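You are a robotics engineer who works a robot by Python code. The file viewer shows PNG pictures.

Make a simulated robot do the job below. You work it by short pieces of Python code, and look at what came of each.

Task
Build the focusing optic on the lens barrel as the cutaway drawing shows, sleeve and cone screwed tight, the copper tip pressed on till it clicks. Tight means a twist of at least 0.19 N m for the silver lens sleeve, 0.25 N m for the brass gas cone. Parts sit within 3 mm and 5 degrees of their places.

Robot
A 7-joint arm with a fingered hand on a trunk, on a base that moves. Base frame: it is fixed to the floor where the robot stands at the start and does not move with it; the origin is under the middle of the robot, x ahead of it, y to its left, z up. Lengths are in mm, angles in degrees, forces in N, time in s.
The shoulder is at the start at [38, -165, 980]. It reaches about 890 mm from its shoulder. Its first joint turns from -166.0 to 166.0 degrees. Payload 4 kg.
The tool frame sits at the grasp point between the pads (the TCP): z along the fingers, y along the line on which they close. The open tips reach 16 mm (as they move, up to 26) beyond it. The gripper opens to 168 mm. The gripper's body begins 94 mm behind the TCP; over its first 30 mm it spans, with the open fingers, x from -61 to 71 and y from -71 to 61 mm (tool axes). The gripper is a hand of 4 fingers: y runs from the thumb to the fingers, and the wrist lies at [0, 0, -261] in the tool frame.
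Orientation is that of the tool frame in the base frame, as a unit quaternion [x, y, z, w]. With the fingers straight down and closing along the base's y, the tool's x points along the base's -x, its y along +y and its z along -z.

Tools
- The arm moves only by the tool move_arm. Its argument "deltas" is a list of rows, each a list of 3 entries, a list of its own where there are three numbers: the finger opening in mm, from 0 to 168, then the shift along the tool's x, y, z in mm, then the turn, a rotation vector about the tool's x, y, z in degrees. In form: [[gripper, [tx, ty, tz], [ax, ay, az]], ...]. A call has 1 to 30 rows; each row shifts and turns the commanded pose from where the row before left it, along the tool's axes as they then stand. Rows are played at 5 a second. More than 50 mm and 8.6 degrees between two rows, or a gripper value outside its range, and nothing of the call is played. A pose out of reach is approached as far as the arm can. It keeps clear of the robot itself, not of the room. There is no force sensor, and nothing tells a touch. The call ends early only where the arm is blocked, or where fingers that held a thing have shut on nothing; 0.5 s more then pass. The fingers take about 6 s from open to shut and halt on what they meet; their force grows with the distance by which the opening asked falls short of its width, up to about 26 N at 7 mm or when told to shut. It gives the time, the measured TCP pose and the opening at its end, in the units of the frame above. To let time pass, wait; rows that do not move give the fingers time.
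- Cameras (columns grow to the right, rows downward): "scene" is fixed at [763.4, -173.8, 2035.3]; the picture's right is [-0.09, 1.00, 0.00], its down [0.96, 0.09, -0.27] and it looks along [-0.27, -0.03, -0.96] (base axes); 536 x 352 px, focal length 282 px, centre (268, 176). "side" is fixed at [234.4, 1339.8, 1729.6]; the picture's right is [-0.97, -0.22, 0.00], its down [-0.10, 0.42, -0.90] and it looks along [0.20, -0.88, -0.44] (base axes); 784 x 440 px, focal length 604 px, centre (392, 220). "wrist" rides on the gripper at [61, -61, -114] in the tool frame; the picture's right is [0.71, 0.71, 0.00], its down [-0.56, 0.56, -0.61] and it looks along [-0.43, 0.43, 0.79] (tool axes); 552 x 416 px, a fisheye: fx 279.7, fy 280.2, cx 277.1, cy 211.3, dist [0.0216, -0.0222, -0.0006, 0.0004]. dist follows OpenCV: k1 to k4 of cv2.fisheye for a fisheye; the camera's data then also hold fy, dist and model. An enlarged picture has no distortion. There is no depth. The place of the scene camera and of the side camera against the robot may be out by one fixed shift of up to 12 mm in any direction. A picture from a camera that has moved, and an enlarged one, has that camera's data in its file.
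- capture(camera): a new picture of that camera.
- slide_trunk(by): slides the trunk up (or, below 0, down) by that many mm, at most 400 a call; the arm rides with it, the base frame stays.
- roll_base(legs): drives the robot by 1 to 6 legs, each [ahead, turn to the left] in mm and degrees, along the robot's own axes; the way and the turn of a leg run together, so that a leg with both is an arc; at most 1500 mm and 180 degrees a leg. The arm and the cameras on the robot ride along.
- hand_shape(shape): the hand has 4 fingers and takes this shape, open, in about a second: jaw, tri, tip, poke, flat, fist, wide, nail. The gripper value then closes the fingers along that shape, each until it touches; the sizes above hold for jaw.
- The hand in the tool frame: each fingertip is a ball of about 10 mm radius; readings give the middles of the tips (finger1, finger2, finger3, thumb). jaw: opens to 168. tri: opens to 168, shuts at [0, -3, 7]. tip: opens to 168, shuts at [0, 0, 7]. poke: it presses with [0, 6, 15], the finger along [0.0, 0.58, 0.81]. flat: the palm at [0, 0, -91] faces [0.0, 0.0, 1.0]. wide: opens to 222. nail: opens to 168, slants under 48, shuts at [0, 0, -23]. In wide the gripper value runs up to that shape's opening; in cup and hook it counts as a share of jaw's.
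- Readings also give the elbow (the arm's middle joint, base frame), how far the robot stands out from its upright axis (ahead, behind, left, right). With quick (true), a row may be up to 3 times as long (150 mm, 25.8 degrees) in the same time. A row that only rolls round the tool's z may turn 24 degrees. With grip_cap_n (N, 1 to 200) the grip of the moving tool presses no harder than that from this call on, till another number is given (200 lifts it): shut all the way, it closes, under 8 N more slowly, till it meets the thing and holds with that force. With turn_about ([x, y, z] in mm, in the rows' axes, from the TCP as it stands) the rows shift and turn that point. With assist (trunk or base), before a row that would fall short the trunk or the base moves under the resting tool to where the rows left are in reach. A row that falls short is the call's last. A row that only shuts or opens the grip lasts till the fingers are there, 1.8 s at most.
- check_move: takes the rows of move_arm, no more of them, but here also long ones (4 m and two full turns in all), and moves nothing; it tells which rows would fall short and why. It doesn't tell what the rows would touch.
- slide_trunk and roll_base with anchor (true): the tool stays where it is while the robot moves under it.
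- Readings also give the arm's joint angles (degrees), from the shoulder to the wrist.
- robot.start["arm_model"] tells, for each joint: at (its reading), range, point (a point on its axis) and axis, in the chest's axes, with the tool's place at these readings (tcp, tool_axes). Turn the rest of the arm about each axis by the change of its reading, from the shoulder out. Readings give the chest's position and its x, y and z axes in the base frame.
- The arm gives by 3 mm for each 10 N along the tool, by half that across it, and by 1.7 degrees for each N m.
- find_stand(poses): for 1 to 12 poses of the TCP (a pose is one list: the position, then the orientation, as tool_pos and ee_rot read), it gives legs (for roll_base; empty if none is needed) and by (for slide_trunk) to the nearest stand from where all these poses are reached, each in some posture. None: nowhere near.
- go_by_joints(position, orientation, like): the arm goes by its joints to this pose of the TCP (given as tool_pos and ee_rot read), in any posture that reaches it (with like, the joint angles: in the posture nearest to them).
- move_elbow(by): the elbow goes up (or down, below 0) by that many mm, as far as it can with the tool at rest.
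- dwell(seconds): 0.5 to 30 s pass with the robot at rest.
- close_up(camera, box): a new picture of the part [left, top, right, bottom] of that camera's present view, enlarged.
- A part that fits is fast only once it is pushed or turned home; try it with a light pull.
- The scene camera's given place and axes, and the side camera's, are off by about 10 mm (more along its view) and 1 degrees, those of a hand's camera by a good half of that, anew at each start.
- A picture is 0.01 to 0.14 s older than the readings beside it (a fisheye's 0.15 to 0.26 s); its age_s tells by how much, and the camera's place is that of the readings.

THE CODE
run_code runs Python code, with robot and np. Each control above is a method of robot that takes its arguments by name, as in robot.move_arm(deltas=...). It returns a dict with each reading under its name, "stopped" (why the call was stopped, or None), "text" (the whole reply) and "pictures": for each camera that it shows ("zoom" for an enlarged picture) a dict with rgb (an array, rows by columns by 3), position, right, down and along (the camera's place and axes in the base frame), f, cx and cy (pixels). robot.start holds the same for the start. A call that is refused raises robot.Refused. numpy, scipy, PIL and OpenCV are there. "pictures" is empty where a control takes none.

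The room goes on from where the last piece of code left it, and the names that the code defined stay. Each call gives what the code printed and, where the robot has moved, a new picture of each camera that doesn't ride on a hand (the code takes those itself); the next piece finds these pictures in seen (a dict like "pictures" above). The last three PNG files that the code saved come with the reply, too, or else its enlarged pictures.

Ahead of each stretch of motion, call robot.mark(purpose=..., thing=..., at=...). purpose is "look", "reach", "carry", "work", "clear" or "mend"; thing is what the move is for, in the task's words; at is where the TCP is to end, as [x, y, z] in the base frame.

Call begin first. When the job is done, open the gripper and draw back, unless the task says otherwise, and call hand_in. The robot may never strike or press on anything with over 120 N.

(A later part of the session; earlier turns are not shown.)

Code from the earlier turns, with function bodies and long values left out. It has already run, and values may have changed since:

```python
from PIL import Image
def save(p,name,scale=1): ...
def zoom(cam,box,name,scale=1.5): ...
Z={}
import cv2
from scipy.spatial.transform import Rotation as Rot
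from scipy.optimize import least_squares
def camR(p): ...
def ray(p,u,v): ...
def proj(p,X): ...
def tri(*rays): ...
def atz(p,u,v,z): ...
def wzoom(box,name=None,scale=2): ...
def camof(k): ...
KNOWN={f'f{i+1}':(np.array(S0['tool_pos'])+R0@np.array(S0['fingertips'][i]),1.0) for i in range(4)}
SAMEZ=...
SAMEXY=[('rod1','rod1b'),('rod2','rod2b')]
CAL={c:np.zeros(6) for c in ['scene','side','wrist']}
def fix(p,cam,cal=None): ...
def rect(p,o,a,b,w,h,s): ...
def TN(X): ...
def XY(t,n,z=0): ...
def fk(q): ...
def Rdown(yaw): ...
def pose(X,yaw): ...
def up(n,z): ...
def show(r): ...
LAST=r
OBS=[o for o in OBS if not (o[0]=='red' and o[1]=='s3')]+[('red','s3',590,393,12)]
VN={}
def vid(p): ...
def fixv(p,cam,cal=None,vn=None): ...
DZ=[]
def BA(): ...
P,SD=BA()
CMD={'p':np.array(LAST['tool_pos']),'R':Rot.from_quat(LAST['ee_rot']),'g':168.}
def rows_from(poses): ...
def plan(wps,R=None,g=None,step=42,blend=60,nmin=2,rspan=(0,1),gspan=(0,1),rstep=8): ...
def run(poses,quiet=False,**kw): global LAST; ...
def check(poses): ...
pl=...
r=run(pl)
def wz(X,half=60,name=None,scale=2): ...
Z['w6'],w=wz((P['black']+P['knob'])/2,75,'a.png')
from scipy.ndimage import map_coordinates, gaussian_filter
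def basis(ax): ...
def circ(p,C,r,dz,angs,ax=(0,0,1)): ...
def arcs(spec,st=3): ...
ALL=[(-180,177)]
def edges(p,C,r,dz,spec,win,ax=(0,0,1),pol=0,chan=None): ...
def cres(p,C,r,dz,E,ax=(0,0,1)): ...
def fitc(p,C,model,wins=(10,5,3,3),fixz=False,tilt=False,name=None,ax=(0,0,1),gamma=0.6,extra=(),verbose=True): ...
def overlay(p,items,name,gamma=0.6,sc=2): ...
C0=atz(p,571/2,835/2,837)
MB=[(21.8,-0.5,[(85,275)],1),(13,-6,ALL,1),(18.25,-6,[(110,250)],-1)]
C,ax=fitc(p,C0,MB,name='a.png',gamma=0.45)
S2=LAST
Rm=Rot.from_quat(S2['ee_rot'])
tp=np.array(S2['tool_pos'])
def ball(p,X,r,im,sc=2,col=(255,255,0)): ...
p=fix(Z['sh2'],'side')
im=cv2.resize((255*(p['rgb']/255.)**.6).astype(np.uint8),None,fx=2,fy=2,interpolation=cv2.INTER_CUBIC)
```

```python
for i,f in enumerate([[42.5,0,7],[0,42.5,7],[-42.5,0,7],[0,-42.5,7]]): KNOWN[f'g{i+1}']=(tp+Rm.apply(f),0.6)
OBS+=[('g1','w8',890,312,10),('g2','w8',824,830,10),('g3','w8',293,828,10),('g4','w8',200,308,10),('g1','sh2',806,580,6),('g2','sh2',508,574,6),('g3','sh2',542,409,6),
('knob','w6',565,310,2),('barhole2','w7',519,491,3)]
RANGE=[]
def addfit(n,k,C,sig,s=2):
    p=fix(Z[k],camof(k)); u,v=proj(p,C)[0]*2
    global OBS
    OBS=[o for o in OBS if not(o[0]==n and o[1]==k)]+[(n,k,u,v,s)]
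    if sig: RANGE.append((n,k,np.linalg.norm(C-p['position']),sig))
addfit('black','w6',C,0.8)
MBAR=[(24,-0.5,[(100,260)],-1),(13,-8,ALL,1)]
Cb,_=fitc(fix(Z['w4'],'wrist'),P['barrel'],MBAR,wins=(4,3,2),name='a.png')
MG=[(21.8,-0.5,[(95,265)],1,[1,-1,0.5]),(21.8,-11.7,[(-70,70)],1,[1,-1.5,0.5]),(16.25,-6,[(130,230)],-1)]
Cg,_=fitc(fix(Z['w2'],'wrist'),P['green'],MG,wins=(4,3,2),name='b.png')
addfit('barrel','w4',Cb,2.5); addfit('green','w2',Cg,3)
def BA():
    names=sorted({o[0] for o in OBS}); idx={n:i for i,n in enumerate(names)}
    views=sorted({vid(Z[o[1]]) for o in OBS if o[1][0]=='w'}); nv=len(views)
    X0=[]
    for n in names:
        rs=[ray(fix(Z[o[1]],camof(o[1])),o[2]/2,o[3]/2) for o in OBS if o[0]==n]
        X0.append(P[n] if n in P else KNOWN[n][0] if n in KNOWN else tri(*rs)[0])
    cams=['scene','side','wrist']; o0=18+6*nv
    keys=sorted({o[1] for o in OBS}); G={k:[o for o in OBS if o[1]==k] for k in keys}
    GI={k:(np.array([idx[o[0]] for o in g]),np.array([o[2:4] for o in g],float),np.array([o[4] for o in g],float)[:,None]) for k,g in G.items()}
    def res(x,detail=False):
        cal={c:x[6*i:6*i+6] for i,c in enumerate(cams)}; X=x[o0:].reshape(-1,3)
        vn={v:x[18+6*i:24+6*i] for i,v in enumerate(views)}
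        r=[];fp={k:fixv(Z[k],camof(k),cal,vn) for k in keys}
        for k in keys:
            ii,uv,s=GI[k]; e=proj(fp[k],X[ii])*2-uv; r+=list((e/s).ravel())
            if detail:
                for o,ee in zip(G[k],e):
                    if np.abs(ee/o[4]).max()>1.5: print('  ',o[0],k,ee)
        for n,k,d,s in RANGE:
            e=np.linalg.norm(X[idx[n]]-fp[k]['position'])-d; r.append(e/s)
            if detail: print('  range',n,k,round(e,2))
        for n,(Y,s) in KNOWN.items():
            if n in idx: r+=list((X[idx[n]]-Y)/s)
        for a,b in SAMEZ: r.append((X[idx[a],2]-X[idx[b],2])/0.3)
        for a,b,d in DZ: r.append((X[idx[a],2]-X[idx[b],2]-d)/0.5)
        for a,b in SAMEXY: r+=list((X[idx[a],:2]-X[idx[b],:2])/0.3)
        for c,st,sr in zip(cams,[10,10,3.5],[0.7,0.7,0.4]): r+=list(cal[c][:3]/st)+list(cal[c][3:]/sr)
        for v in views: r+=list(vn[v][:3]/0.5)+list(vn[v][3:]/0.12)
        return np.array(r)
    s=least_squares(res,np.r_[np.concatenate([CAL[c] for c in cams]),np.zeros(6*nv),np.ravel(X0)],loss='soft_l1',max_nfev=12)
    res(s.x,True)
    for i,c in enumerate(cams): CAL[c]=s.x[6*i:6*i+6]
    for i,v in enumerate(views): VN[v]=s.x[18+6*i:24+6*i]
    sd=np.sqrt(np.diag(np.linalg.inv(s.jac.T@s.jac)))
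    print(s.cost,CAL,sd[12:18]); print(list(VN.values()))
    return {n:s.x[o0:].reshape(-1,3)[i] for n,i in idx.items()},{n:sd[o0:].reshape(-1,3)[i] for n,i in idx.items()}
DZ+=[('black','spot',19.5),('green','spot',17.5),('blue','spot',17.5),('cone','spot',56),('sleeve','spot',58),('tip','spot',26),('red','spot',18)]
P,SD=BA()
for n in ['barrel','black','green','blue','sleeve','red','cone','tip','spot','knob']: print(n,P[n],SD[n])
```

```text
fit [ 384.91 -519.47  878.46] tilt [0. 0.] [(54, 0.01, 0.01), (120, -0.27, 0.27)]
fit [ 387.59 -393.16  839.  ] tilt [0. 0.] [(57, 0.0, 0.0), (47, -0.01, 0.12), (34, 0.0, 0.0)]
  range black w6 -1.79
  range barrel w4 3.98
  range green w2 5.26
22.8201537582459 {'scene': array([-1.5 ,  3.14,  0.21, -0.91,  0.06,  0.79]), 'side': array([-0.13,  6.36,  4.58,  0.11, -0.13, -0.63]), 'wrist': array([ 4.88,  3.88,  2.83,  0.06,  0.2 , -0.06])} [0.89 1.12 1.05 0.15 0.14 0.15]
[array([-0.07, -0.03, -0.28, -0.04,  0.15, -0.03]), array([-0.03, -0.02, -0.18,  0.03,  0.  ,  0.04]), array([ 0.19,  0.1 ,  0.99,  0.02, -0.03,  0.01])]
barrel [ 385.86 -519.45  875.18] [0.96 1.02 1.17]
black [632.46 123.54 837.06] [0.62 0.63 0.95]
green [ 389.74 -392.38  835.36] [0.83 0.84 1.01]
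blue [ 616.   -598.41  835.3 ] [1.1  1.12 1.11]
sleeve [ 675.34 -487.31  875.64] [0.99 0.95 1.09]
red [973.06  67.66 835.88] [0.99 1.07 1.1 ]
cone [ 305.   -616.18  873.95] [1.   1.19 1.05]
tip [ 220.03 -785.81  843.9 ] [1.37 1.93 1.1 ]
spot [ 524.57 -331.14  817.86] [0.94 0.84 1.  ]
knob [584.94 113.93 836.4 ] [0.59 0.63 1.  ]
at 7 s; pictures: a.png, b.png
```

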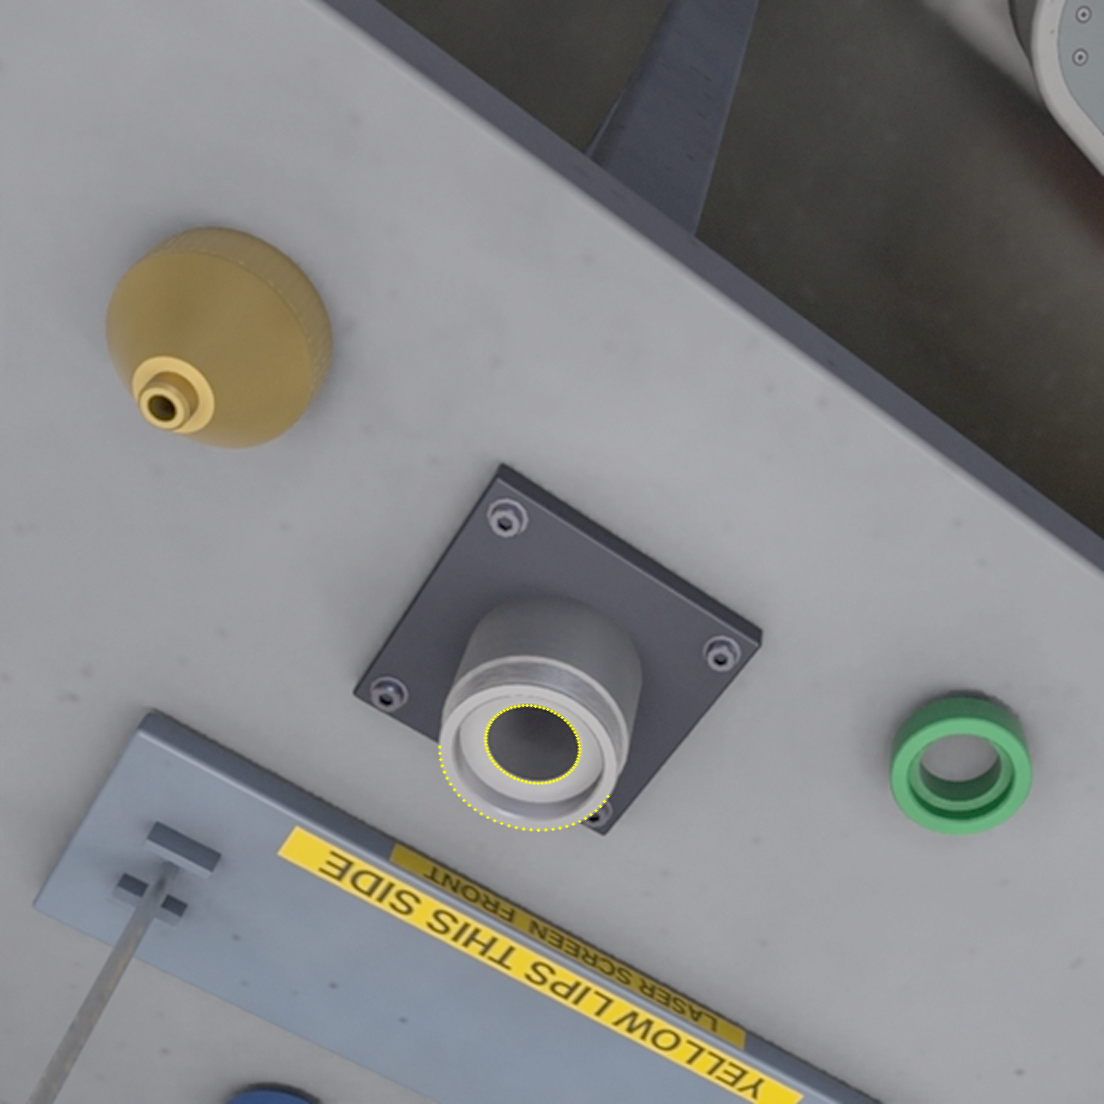

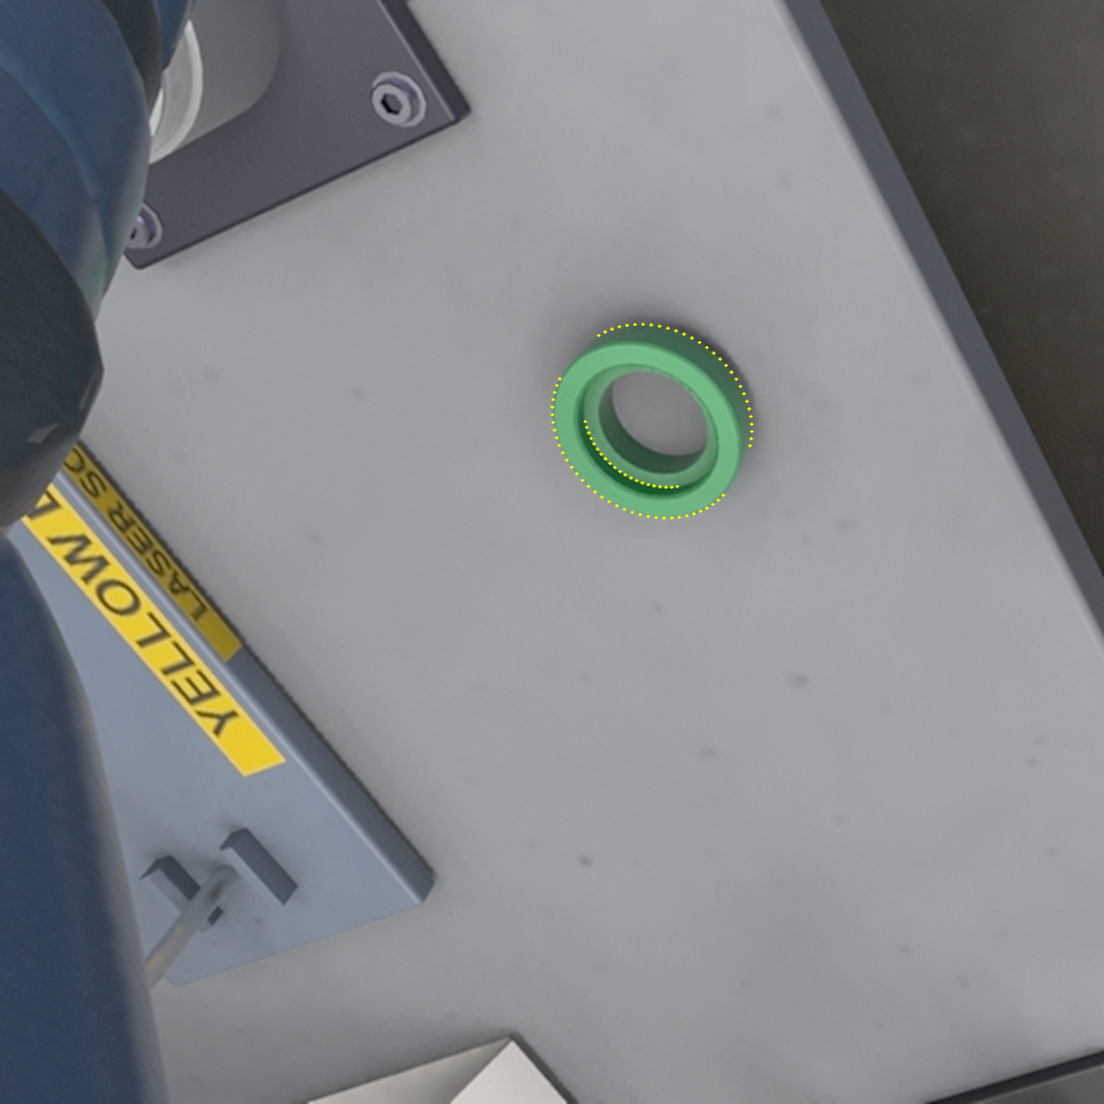

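```python
r=run(plan([[631.0,123.6,839.5]],g=56,step=20))
def edges(p,C,r,dz,spec,win,ax=(0,0,1),pol=0,chan=None):
    im=p.setdefault('_g',gaussian_filter(p['rgb'].astype(float),(0.8,0.8,0)))
    an=arcs(spec); q=proj(p,circ(p,C,r,dz,an,ax)); t=proj(p,circ(p,C,r,dz,an+.5,ax))-q; t/=np.linalg.norm(t,axis=1)[:,None]
    n=np.c_[t[:,1],-t[:,0]]; o=proj(p,circ(p,C,r+1,dz,an,ax))-q; n*=np.sign((n*o).sum(1))[:,None]
    s=np.arange(-win-2,win+2.01,.25); out=[]
    for qi,ni,ai in zip(q,n,an):
        xy=qi+s[:,None]*ni
        if xy.min()<1 or xy[:,0].max()>im.shape[1]-1 or xy[:,1].max()>im.shape[0]-1: continue
        pr=np.array([map_coordinates(im[...,c],[xy[:,1]-.5,xy[:,0]-.5],order=1) for c in range(3)])
        g=np.gradient(gaussian_filter(pr,(0,2),mode='nearest'),axis=1)
        if chan is not None: m=np.array(chan)@g*(pol or 1)
        else: m=np.linalg.norm(g,axis=0) if pol==0 else pol*g.sum(0)
        i=np.argmax(m[8:-8])+8
        if m[i]>=m[i-1] and m[i]>=m[i+1] and m[i]>0.3:
            d=0.5*(m[i-1]-m[i+1])/(m[i-1]-2*m[i]+m[i+1]-1e-9)*.25
            out.append((*(xy[i]+d*ni),ai))
    return np.array(out).reshape(-1,3)
def intool(X,r=None):
    r=r or LAST; return Rot.from_quat(r['ee_rot']).inv().apply(np.array(X)-r['tool_pos'])
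Z['w9'],_=wzoom([185,105,350,270])
p=fix(Z['w9'],'wrist')
C,ax=fitc(p,P['black'],MB,name='a.png',gamma=0.45); print(intool(C))
zoom('side',[290,272,420,345],'c.png',2);
```

```text
stopped None t 8.4 pos [632.6, 122.7, 838.8] rot [0.288, 0.958, 0.001, -0.002] w 55.9
 q [8.6, -89.9, 32.5, 98.9, -0.4, 48.6, -6.3] tips [[37.4, 0.0, 6.6], [-0.1, 36.8, 7.8], [-36.8, -0.1, 7.2], [0.0, -37.2, 5.1]] base [190.3, -53.5, -31.6] chest [191.9, -54.6, 1059.3]
 err p [ 1.6 -0.9 -0.7] rot [ 0.18  0.19 -0.06]
fit [632.49 122.58 839.15] tilt [0. 0.] [(48, 0.03, 0.19), (114, -0.01, 0.02), (36, 0.02, 0.04)]
[ 0.03 -0.17 -0.35]
at 8 s; pictures: scene, side, a.png, c.png
```

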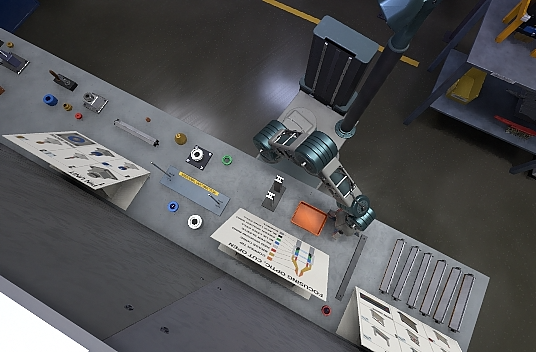

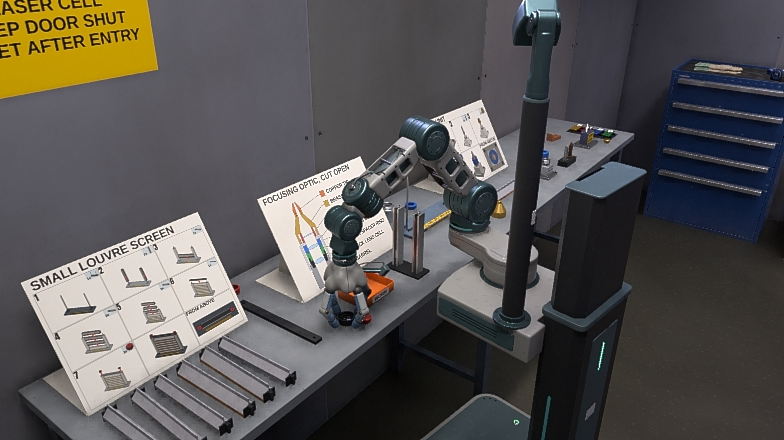

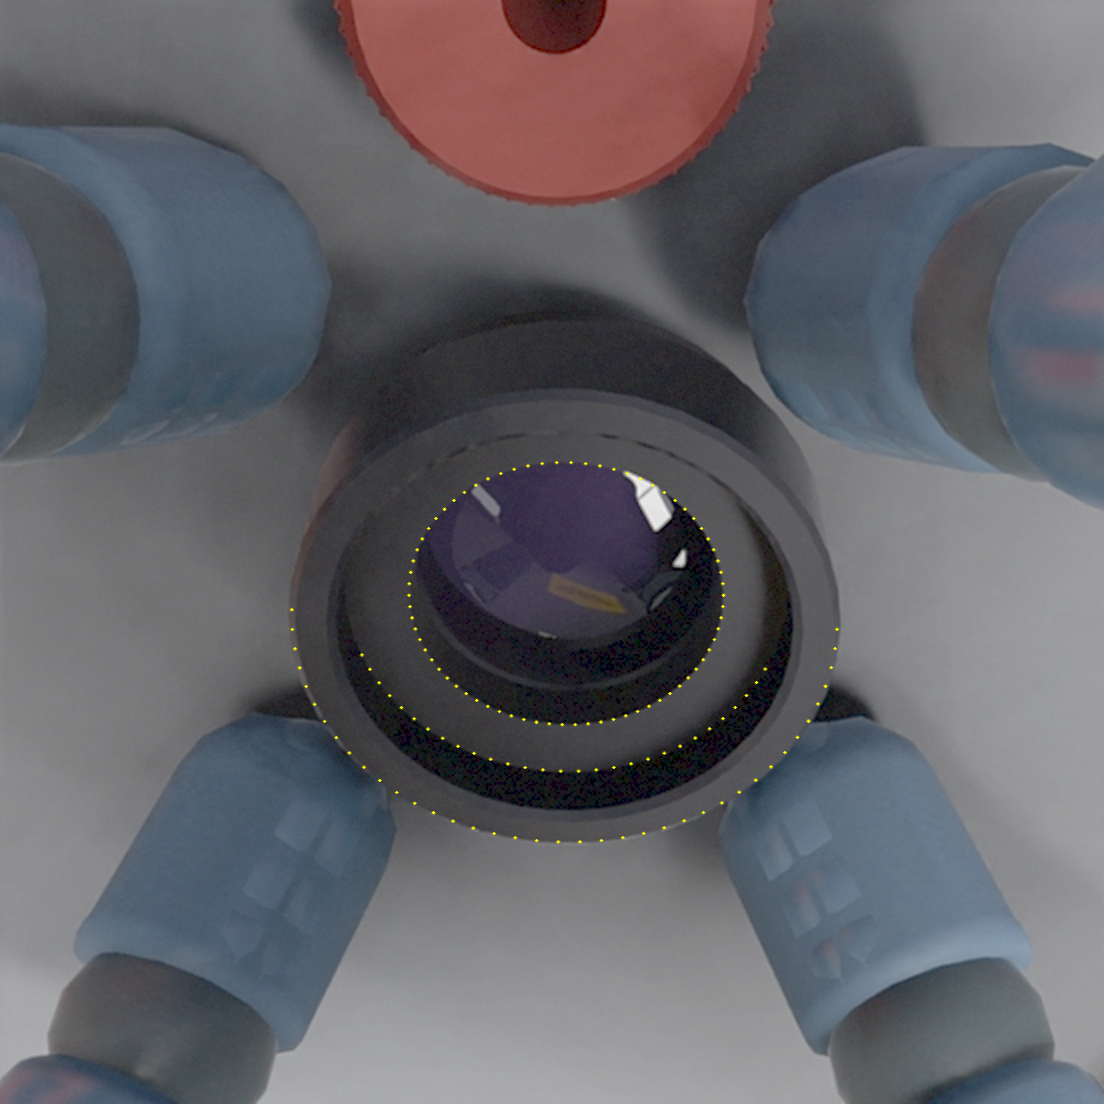

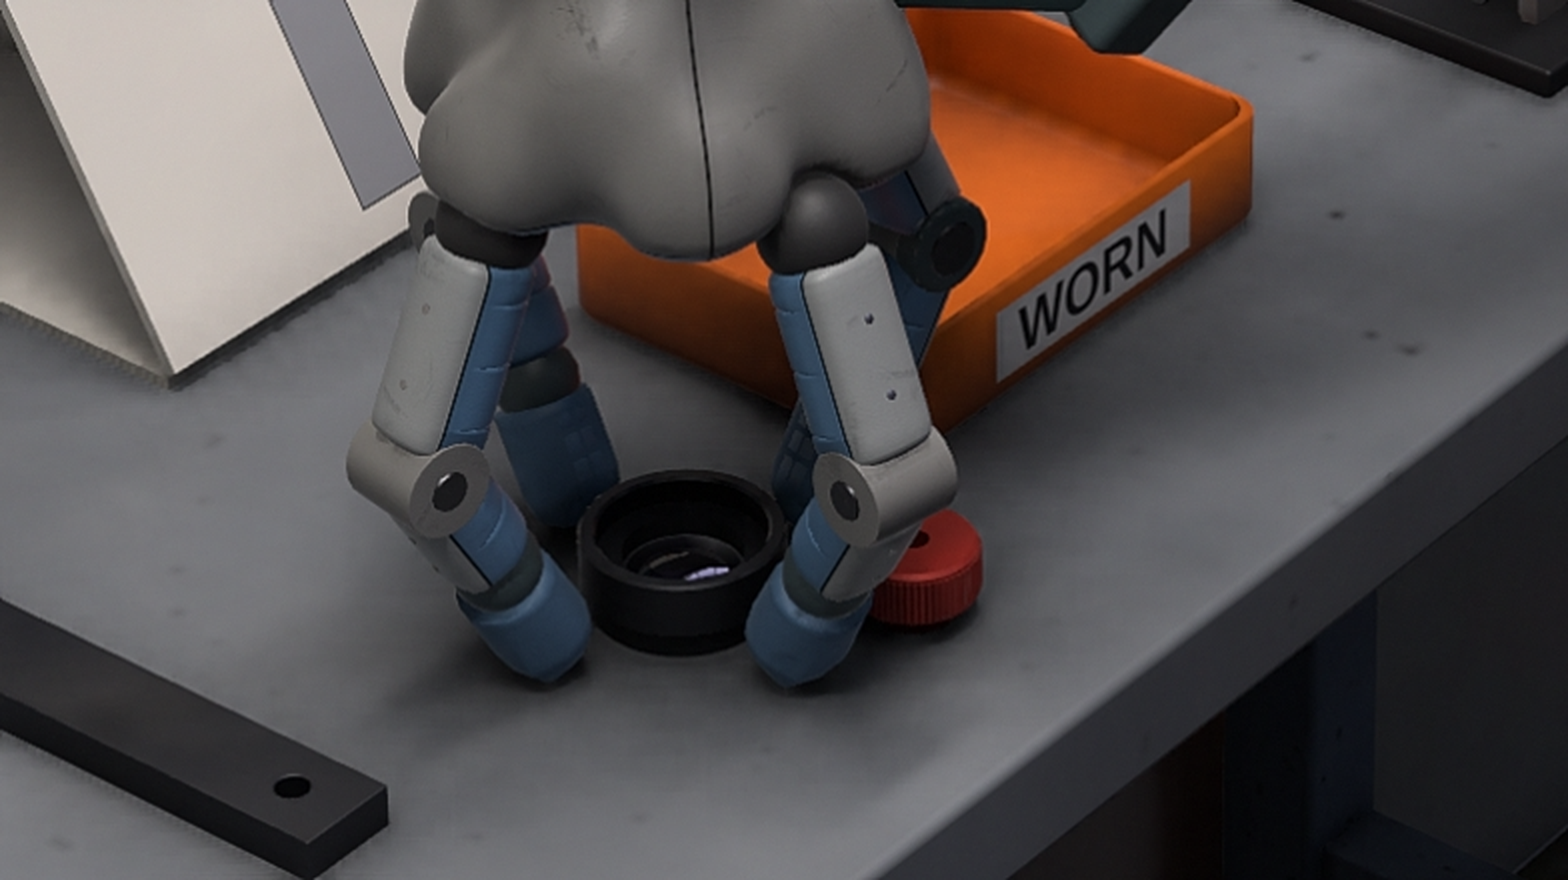

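```python
for k in ['w6','w8']:
    fitc(fix(Z[k],'wrist'),P['black'],MB,name='b.png',gamma=.45)
MB2=[(21.8,-0.6,[(80,110),(160,200),(250,280)],1),(13,-6,ALL,1),(18.25,-6,[(110,250)],-1),(21.8,-12,[(45,75),(-75,-45)],1)]
C,ax=fitc(fix(Z['w9'],'wrist'),P['black'],MB2,name='a.png',gamma=.45); print(intool(C))
for m in MB2[:2]: fitc(fix(Z['w9'],'wrist'),C,[m],wins=(3,3))
```

```text
fit [632.86 123.52 834.42] tilt [0. 0.] [(64, 0.09, 0.09), (113, -0.06, 0.06), (38, -0.01, 0.02)]
fit [632.9  123.54 834.36] tilt [0. 0.] [(64, 0.09, 0.09), (114, -0.08, 0.08), (40, -0.0, 0.02)]
fit [632.39 122.57 839.27] tilt [0. 0.] [(31, 0.14, 0.19), (114, -0.03, 0.03), (36, 0.01, 0.04), (18, 0.17, 0.2)]
[ 0.1  -0.22 -0.47]
fit [632.46 122.8  839.3 ] tilt [0. 0.] [(32, 0.01, 0.04)]
fit [632.54 122.59 839.04] tilt [0. 0.] [(114, 0.0, 0.01)]
at 8 s; pictures: b.png, a.png
```

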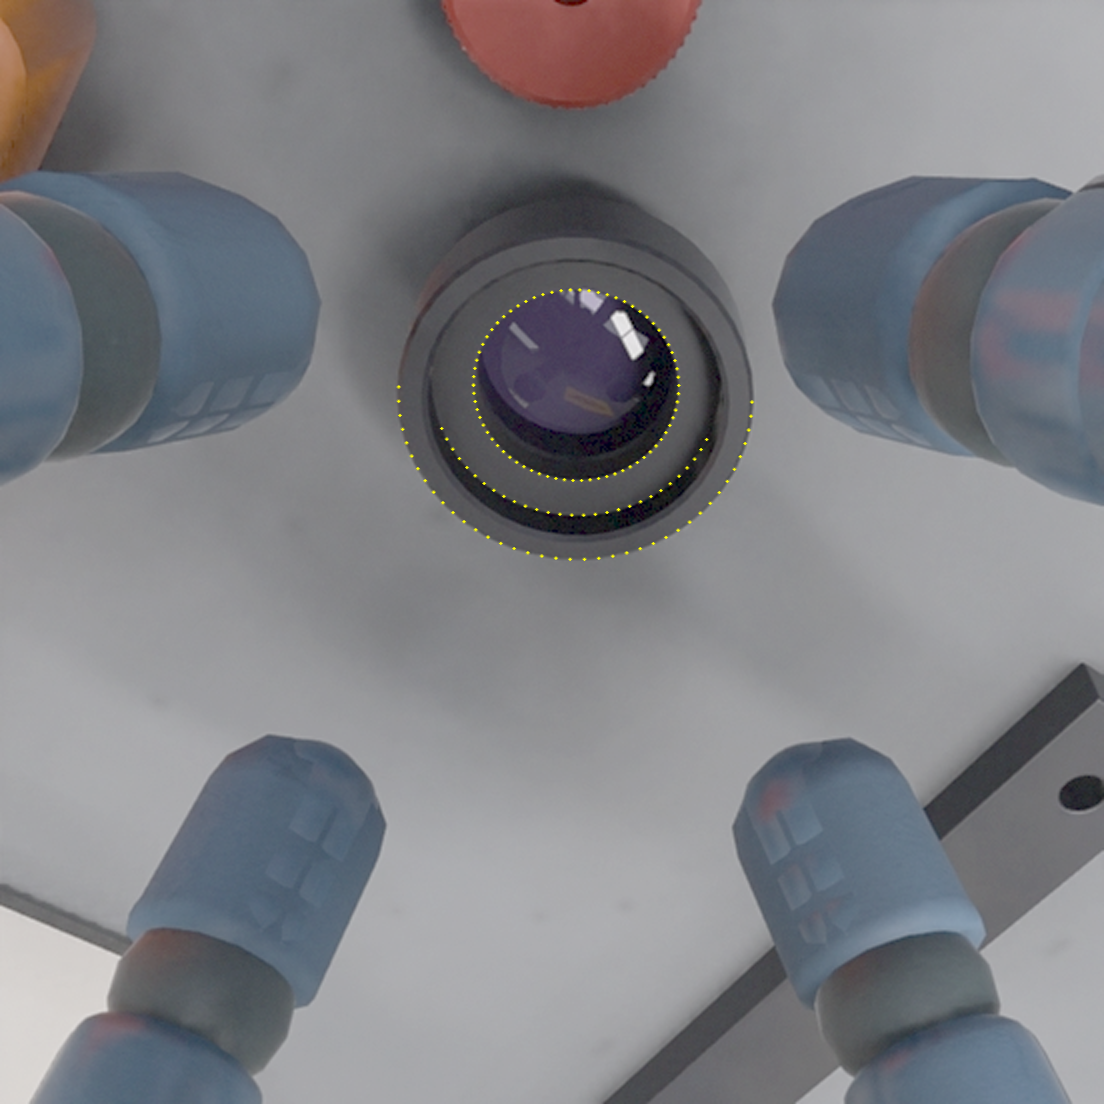

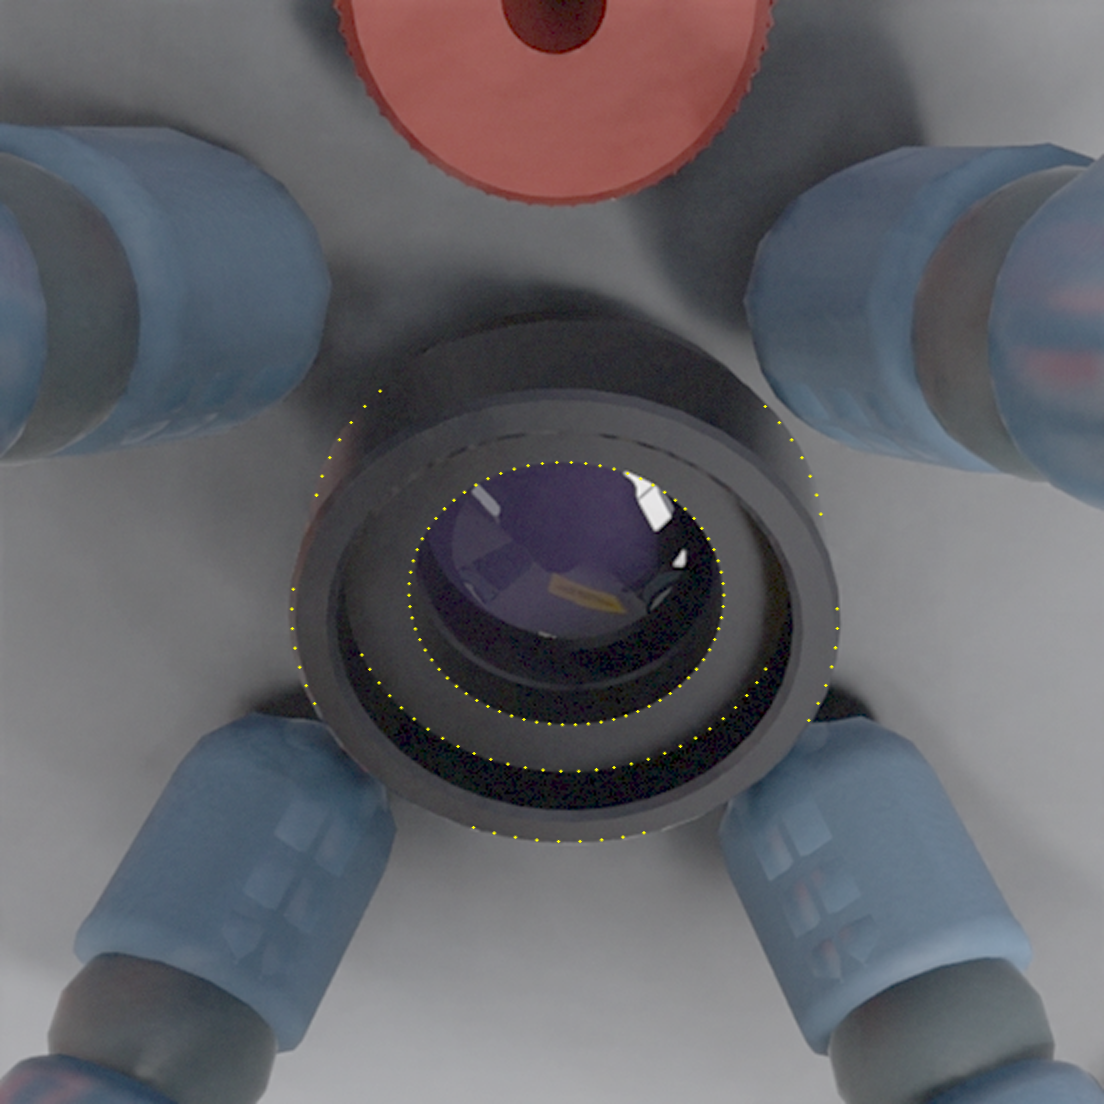

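```python
print(Z['w6']['age_s'],Z['w8']['age_s'],Z['w9']['age_s'],Z['w6']['position'],Z['w8']['position'],Z['w9']['position'])
LAST=robot.dwell(seconds=0.5); show(LAST)
Z['w10'],_=wzoom([185,105,350,270]); print(Z['w10']['position'])
C,ax=fitc(fix(Z['w10'],'wrist'),P['black'],MB2,gamma=.45); print(intool(C))
Z['sh3']=robot.close_up(camera='side',box=[290,262,420,335])['pictures']['zoom']
def match(p1,p2,u,v,h=20):
    a=cv2.cvtColor(p1['rgb'],cv2.COLOR_RGB2GRAY).astype(np.float32);b=cv2.cvtColor(p2['rgb'],cv2.COLOR_RGB2GRAY).astype(np.float32)
    m=cv2.matchTemplate(b,a[v-h:v+h,u-h:u+h],cv2.TM_CCOEFF_NORMED); y,x=np.unravel_index(m.argmax(),m.shape)
    dx=.5*(m[y,x-1]-m[y,x+1])/(m[y,x-1]-2*m[y,x]+m[y,x+1]);dy=.5*(m[y-1,x]-m[y+1,x])/(m[y-1,x]-2*m[y,x]+m[y+1,x])
    return np.array([x+dx+h-u,y+dy+h-v]),m.max()
print(match(Z['sh2'],Z['sh3'],402,62,22))
p=fix(Z['sh2'],'side'); X=tp+Rm.apply([48,0,-95]); print(proj(p,X),proj(p,X+np.array(LAST['tool_pos'])-tp)-proj(p,X))
```

```text
0.231 0.231 0.229 [551.2 105.5 996.5] [551.2 105.5 996.5] [549.8 104.4 952.4]
stopped None t 8.9 pos [632.4, 123.1, 838.9] rot [0.288, 0.958, 0.001, -0.002] w 55.9
 q [8.6, -89.9, 32.5, 98.9, -0.4, 48.6, -6.3] tips [[37.4, 0.0, 6.6], [-0.1, 36.8, 7.8], [-36.8, -0.1, 7.2], [0.0, -37.2, 5.1]] base [190.3, -53.5, -31.6] chest [191.9, -54.5, 1059.3]
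[549.7 104.7 952.5]
fit [632.26 122.73 839.51] tilt [0. 0.] [(32, 0.13, 0.18), (114, -0.03, 0.03), (36, 0.02, 0.04), (20, 0.15, 0.23)]
[-0.09 -0.39 -0.61]
(array([ 4.89, 98.78]), np.float32(0.99207))
[[405.56  76.  ]] [[ 5.98 97.23]]
at 9 s; pictures: scene, side, 057_zoom.png, 058_zoom.png
```

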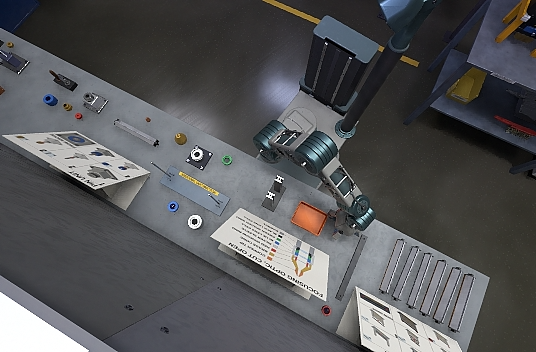

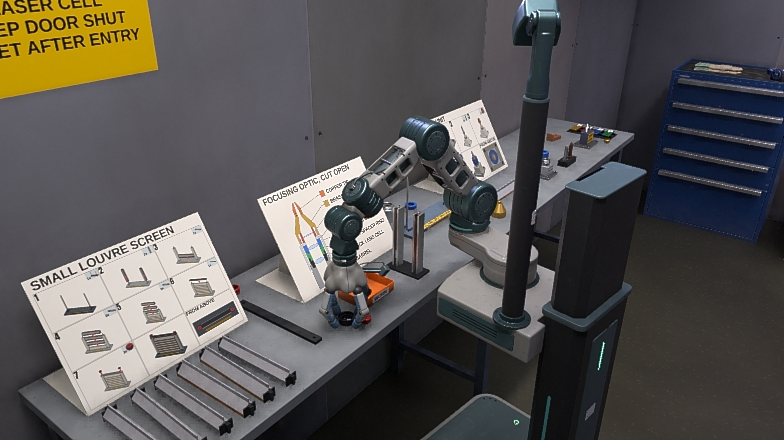

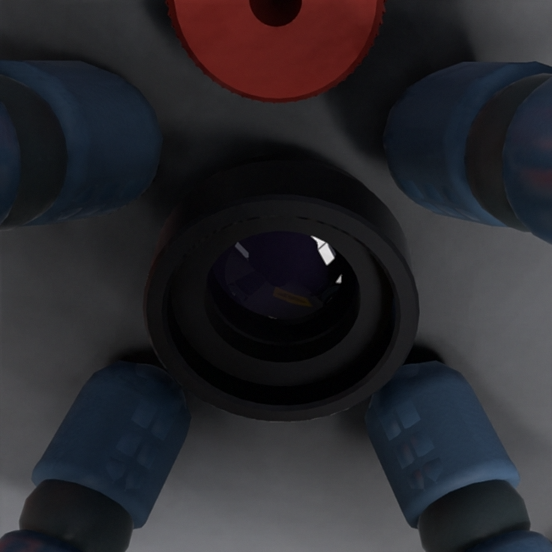

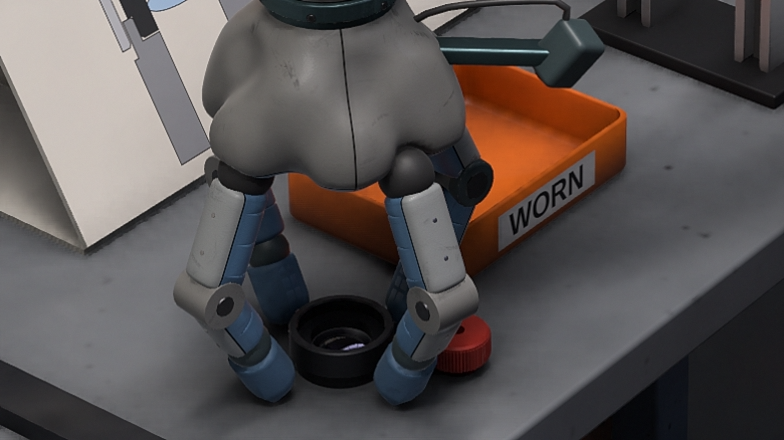

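```python
def hold(n=1,g=None): return [(CMD['p'].copy(),CMD['R'],CMD['g'] if g is None else g)]*n
def settle(pl,n=1): return pl+[pl[-1]]*n
r=run(hold(1,g=0),grip_cap_n=10)
Z['w11'],_=wzoom([185,105,350,270])
C,ax=fitc(fix(Z['w11'],'wrist'),C,MB2[:3],name='a.png',gamma=.45,tilt=True); print(intool(C))
```

```text
stopped None t 10.2 pos [632.4, 123.0, 838.8] rot [0.288, 0.958, 0.001, -0.002] w 41.5
 q [8.6, -89.9, 32.5, 98.9, -0.4, 48.6, -6.3] tips [[28.8, -0.1, 6.1], [-0.4, 27.8, 6.0], [-29.1, 0.1, 6.2], [0.0, -28.9, 6.0]] base [190.3, -53.5, -31.6] chest [191.9, -54.5, 1059.3]
 err p [ 1.4 -0.6 -0.7] rot [ 0.18  0.19 -0.06]
fit [632.68 121.4  839.31] tilt [0.02 0.52] [(33, 0.15, 0.17), (113, -0.01, 0.02), (39, 0.01, 0.04)]
[-1.11 -1.18 -0.52]
at 10 s; pictures: scene, side, a.png
```

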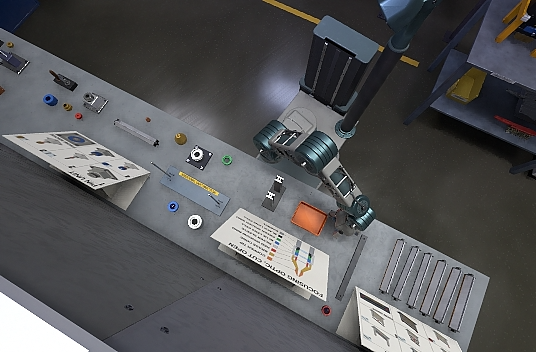

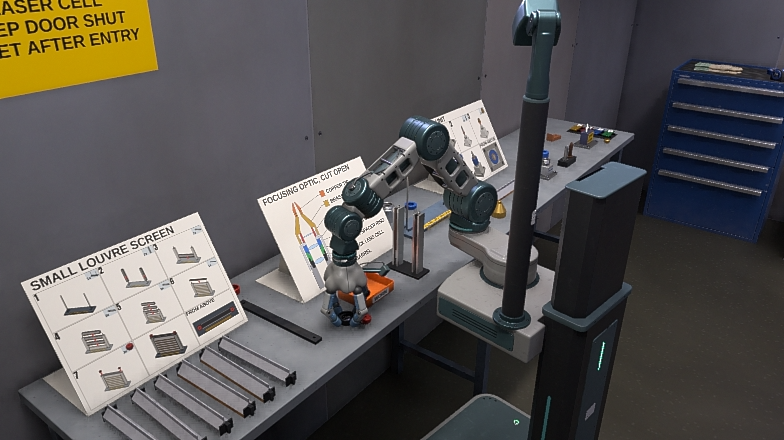

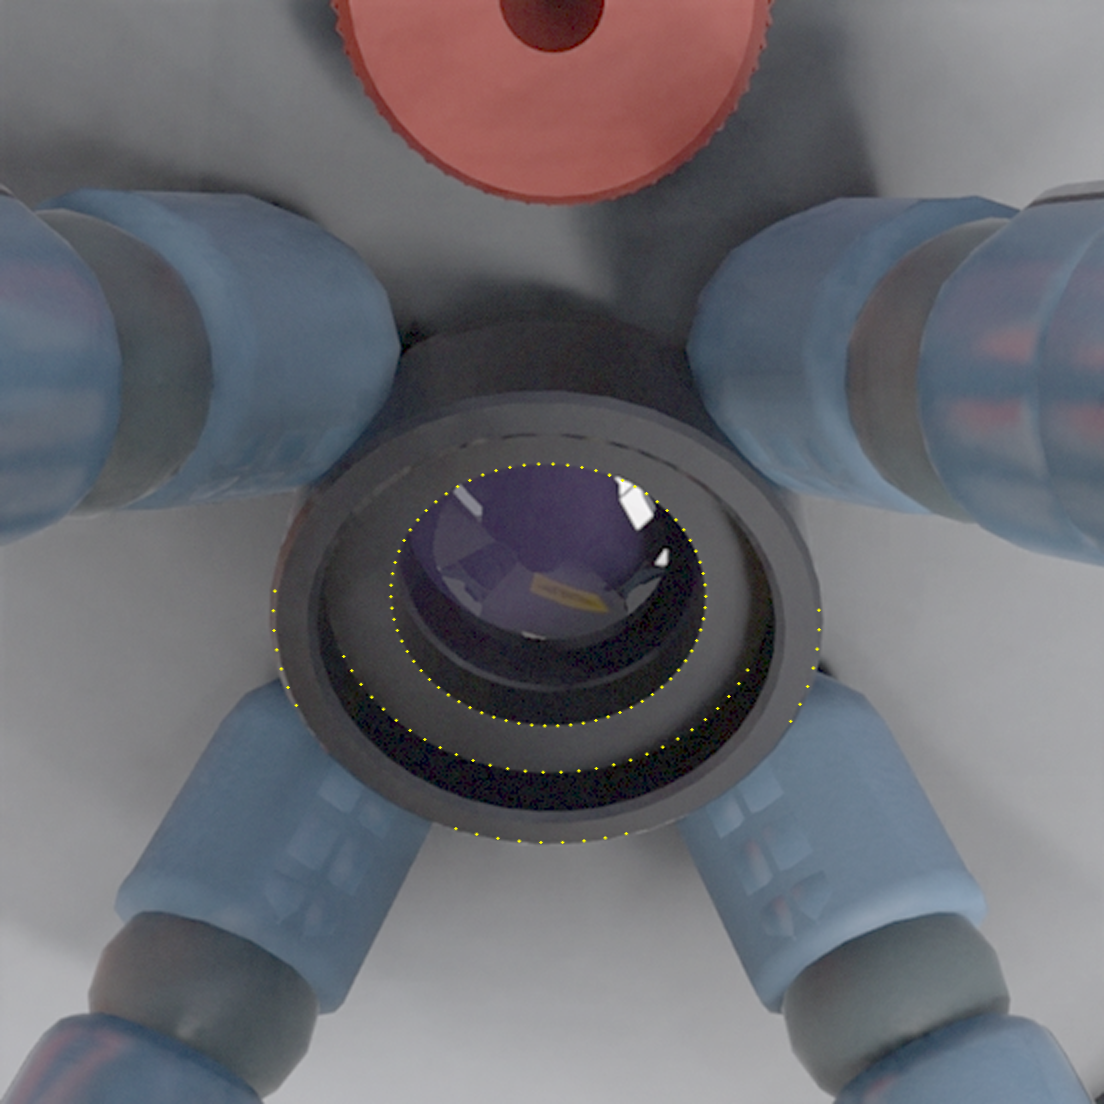

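```python
CMD['p']=np.array([632.45,123.0,838.85]); CMD['R']=Rot.from_quat(LAST['ee_rot'])
robot.mark(purpose='carry',thing='black lens cell',at=[386,-519,887])
pl=plan([up('black',990),XY(200,570,1065),XY(-120,550,1065),up('barrel',1050),up('barrel',975)],R=Rdown(-33.4),blend=100)
print(len(pl),[TN(p[0]).round().tolist() for p in pl])
r=run(settle(pl))
Z['w12'],_=wzoom([165,45,370,255])
p=fix(Z['w12'],'wrist')
Ch,axh=fitc(p,np.array(r['tool_pos'])+[0.3,-1.5,0.5],MB2[:3],gamma=.45,tilt=True); print(intool(Ch))
overlay(p,[(Ch,axh,MB2[:3]),(P['barrel'],(0,0,1),[(24,0,ALL),(13,-8,ALL)])],'a.png')
```

```text
24 [[365.0, 531.0, 855.0], [365.0, 531.0, 888.0], [365.0, 531.0, 928.0], [354.0, 534.0, 966.0], [329.0, 539.0, 998.0], [297.0, 547.0, 1021.0], [260.0, 555.0, 1037.0], [222.0, 561.0, 1049.0], [183.0, 564.0, 1058.0], [143.0, 565.0, 1063.0], [102.0, 564.0, 1065.0], [62.0, 561.0, 1065.0], [22.0, 559.0, 1065.0], [-19.0, 556.0, 1065.0], [-59.0, 554.0, 1065.0], [-100.0, 553.0, 1064.0], [-140.0, 553.0, 1062.0], [-181.0, 554.0, 1060.0], [-221.0, 556.0, 1058.0], [-261.0, 558.0, 1053.0], [-300.0, 560.0, 1041.0], [-322.0, 561.0, 1013.0], [-322.0, 561.0, 988.0], [-322.0, 561.0, 975.0]]
clock: 13.3
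tool_pos: [525.9, -194.9, 1065.7]
ee_rot: [0.288, 0.957, 0.0, 0.001]
gripper_width: 21.1
shape: jaw
fingertips: [[19.4, 0.4, 6.5], [0.5, 19.5, 7.1], [-19.5, 0.6, 7.5], [0.2, -22.5, 7.7]]
joint angles: [42.4, -85.9, -18.4, 114.3, 0.1, 84.0, -44.6]
elbow: [242.4, -256.3, 1322.5]
joints allow a turn about the tool's z of: [280.0, -130.0]
trunk travel left (down, up): [-544.0, 46.0]
robot x, y, heading: [190.3, -53.5, -31.6]
stands out: [427.0, 258.0, 267.0, 267.0]
chest position: [190.8, -53.4, 1060.6]
chest axes: [[0.8535, -0.5212, -0.0002], [0.5212, 0.8535, -0.0004], [0.0004, 0.0002, 1.0]]
stopped in row 13: the held thing left the tool; the commanded pose is now the measured one
Traceback (most recent call last):
  File "code25", line 6, in <module>
    r=run(settle(pl))
  File "code16", line 88, in run
    if r['stopped']: print(r['text']); raise RuntimeError('stopped')
                                       ^^^^^^^^^^^^^^^^^^^^^^^^^^^^^
RuntimeError: stopped
at 13 s; pictures: scene, side
```

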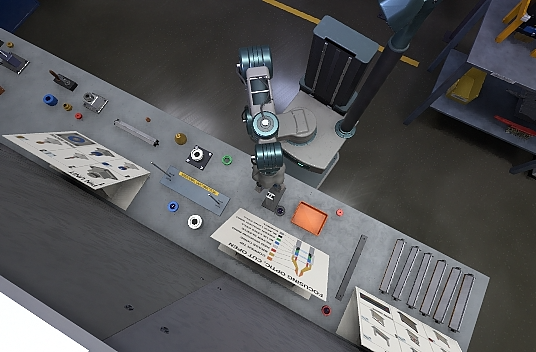

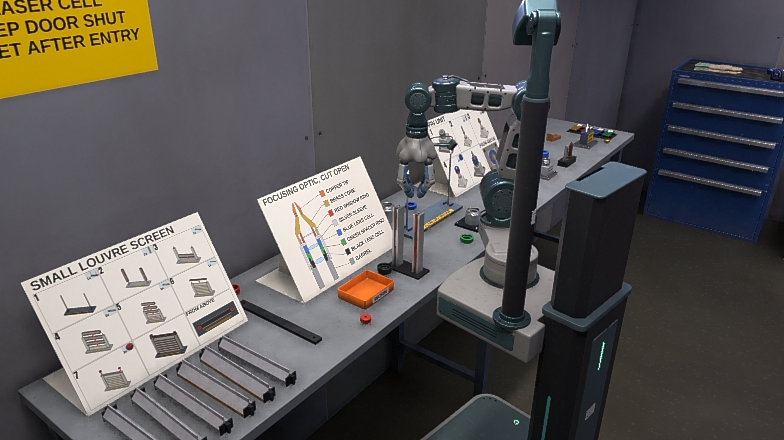

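```python
S3=LAST
CMD['p']=np.array(LAST['tool_pos']); CMD['R']=Rot.from_quat(LAST['ee_rot'])
Z['s10']=zoom('side',[335,235,445,297],'a.png',2)
Z['t10']=zoom('scene',[245,180,325,233],'b.png',2)
w=robot.capture(camera='wrist')['pictures']['wrist']; save(w,'c.png',2)
```

```text
at 14 s; pictures: a.png, b.png, c.png
```

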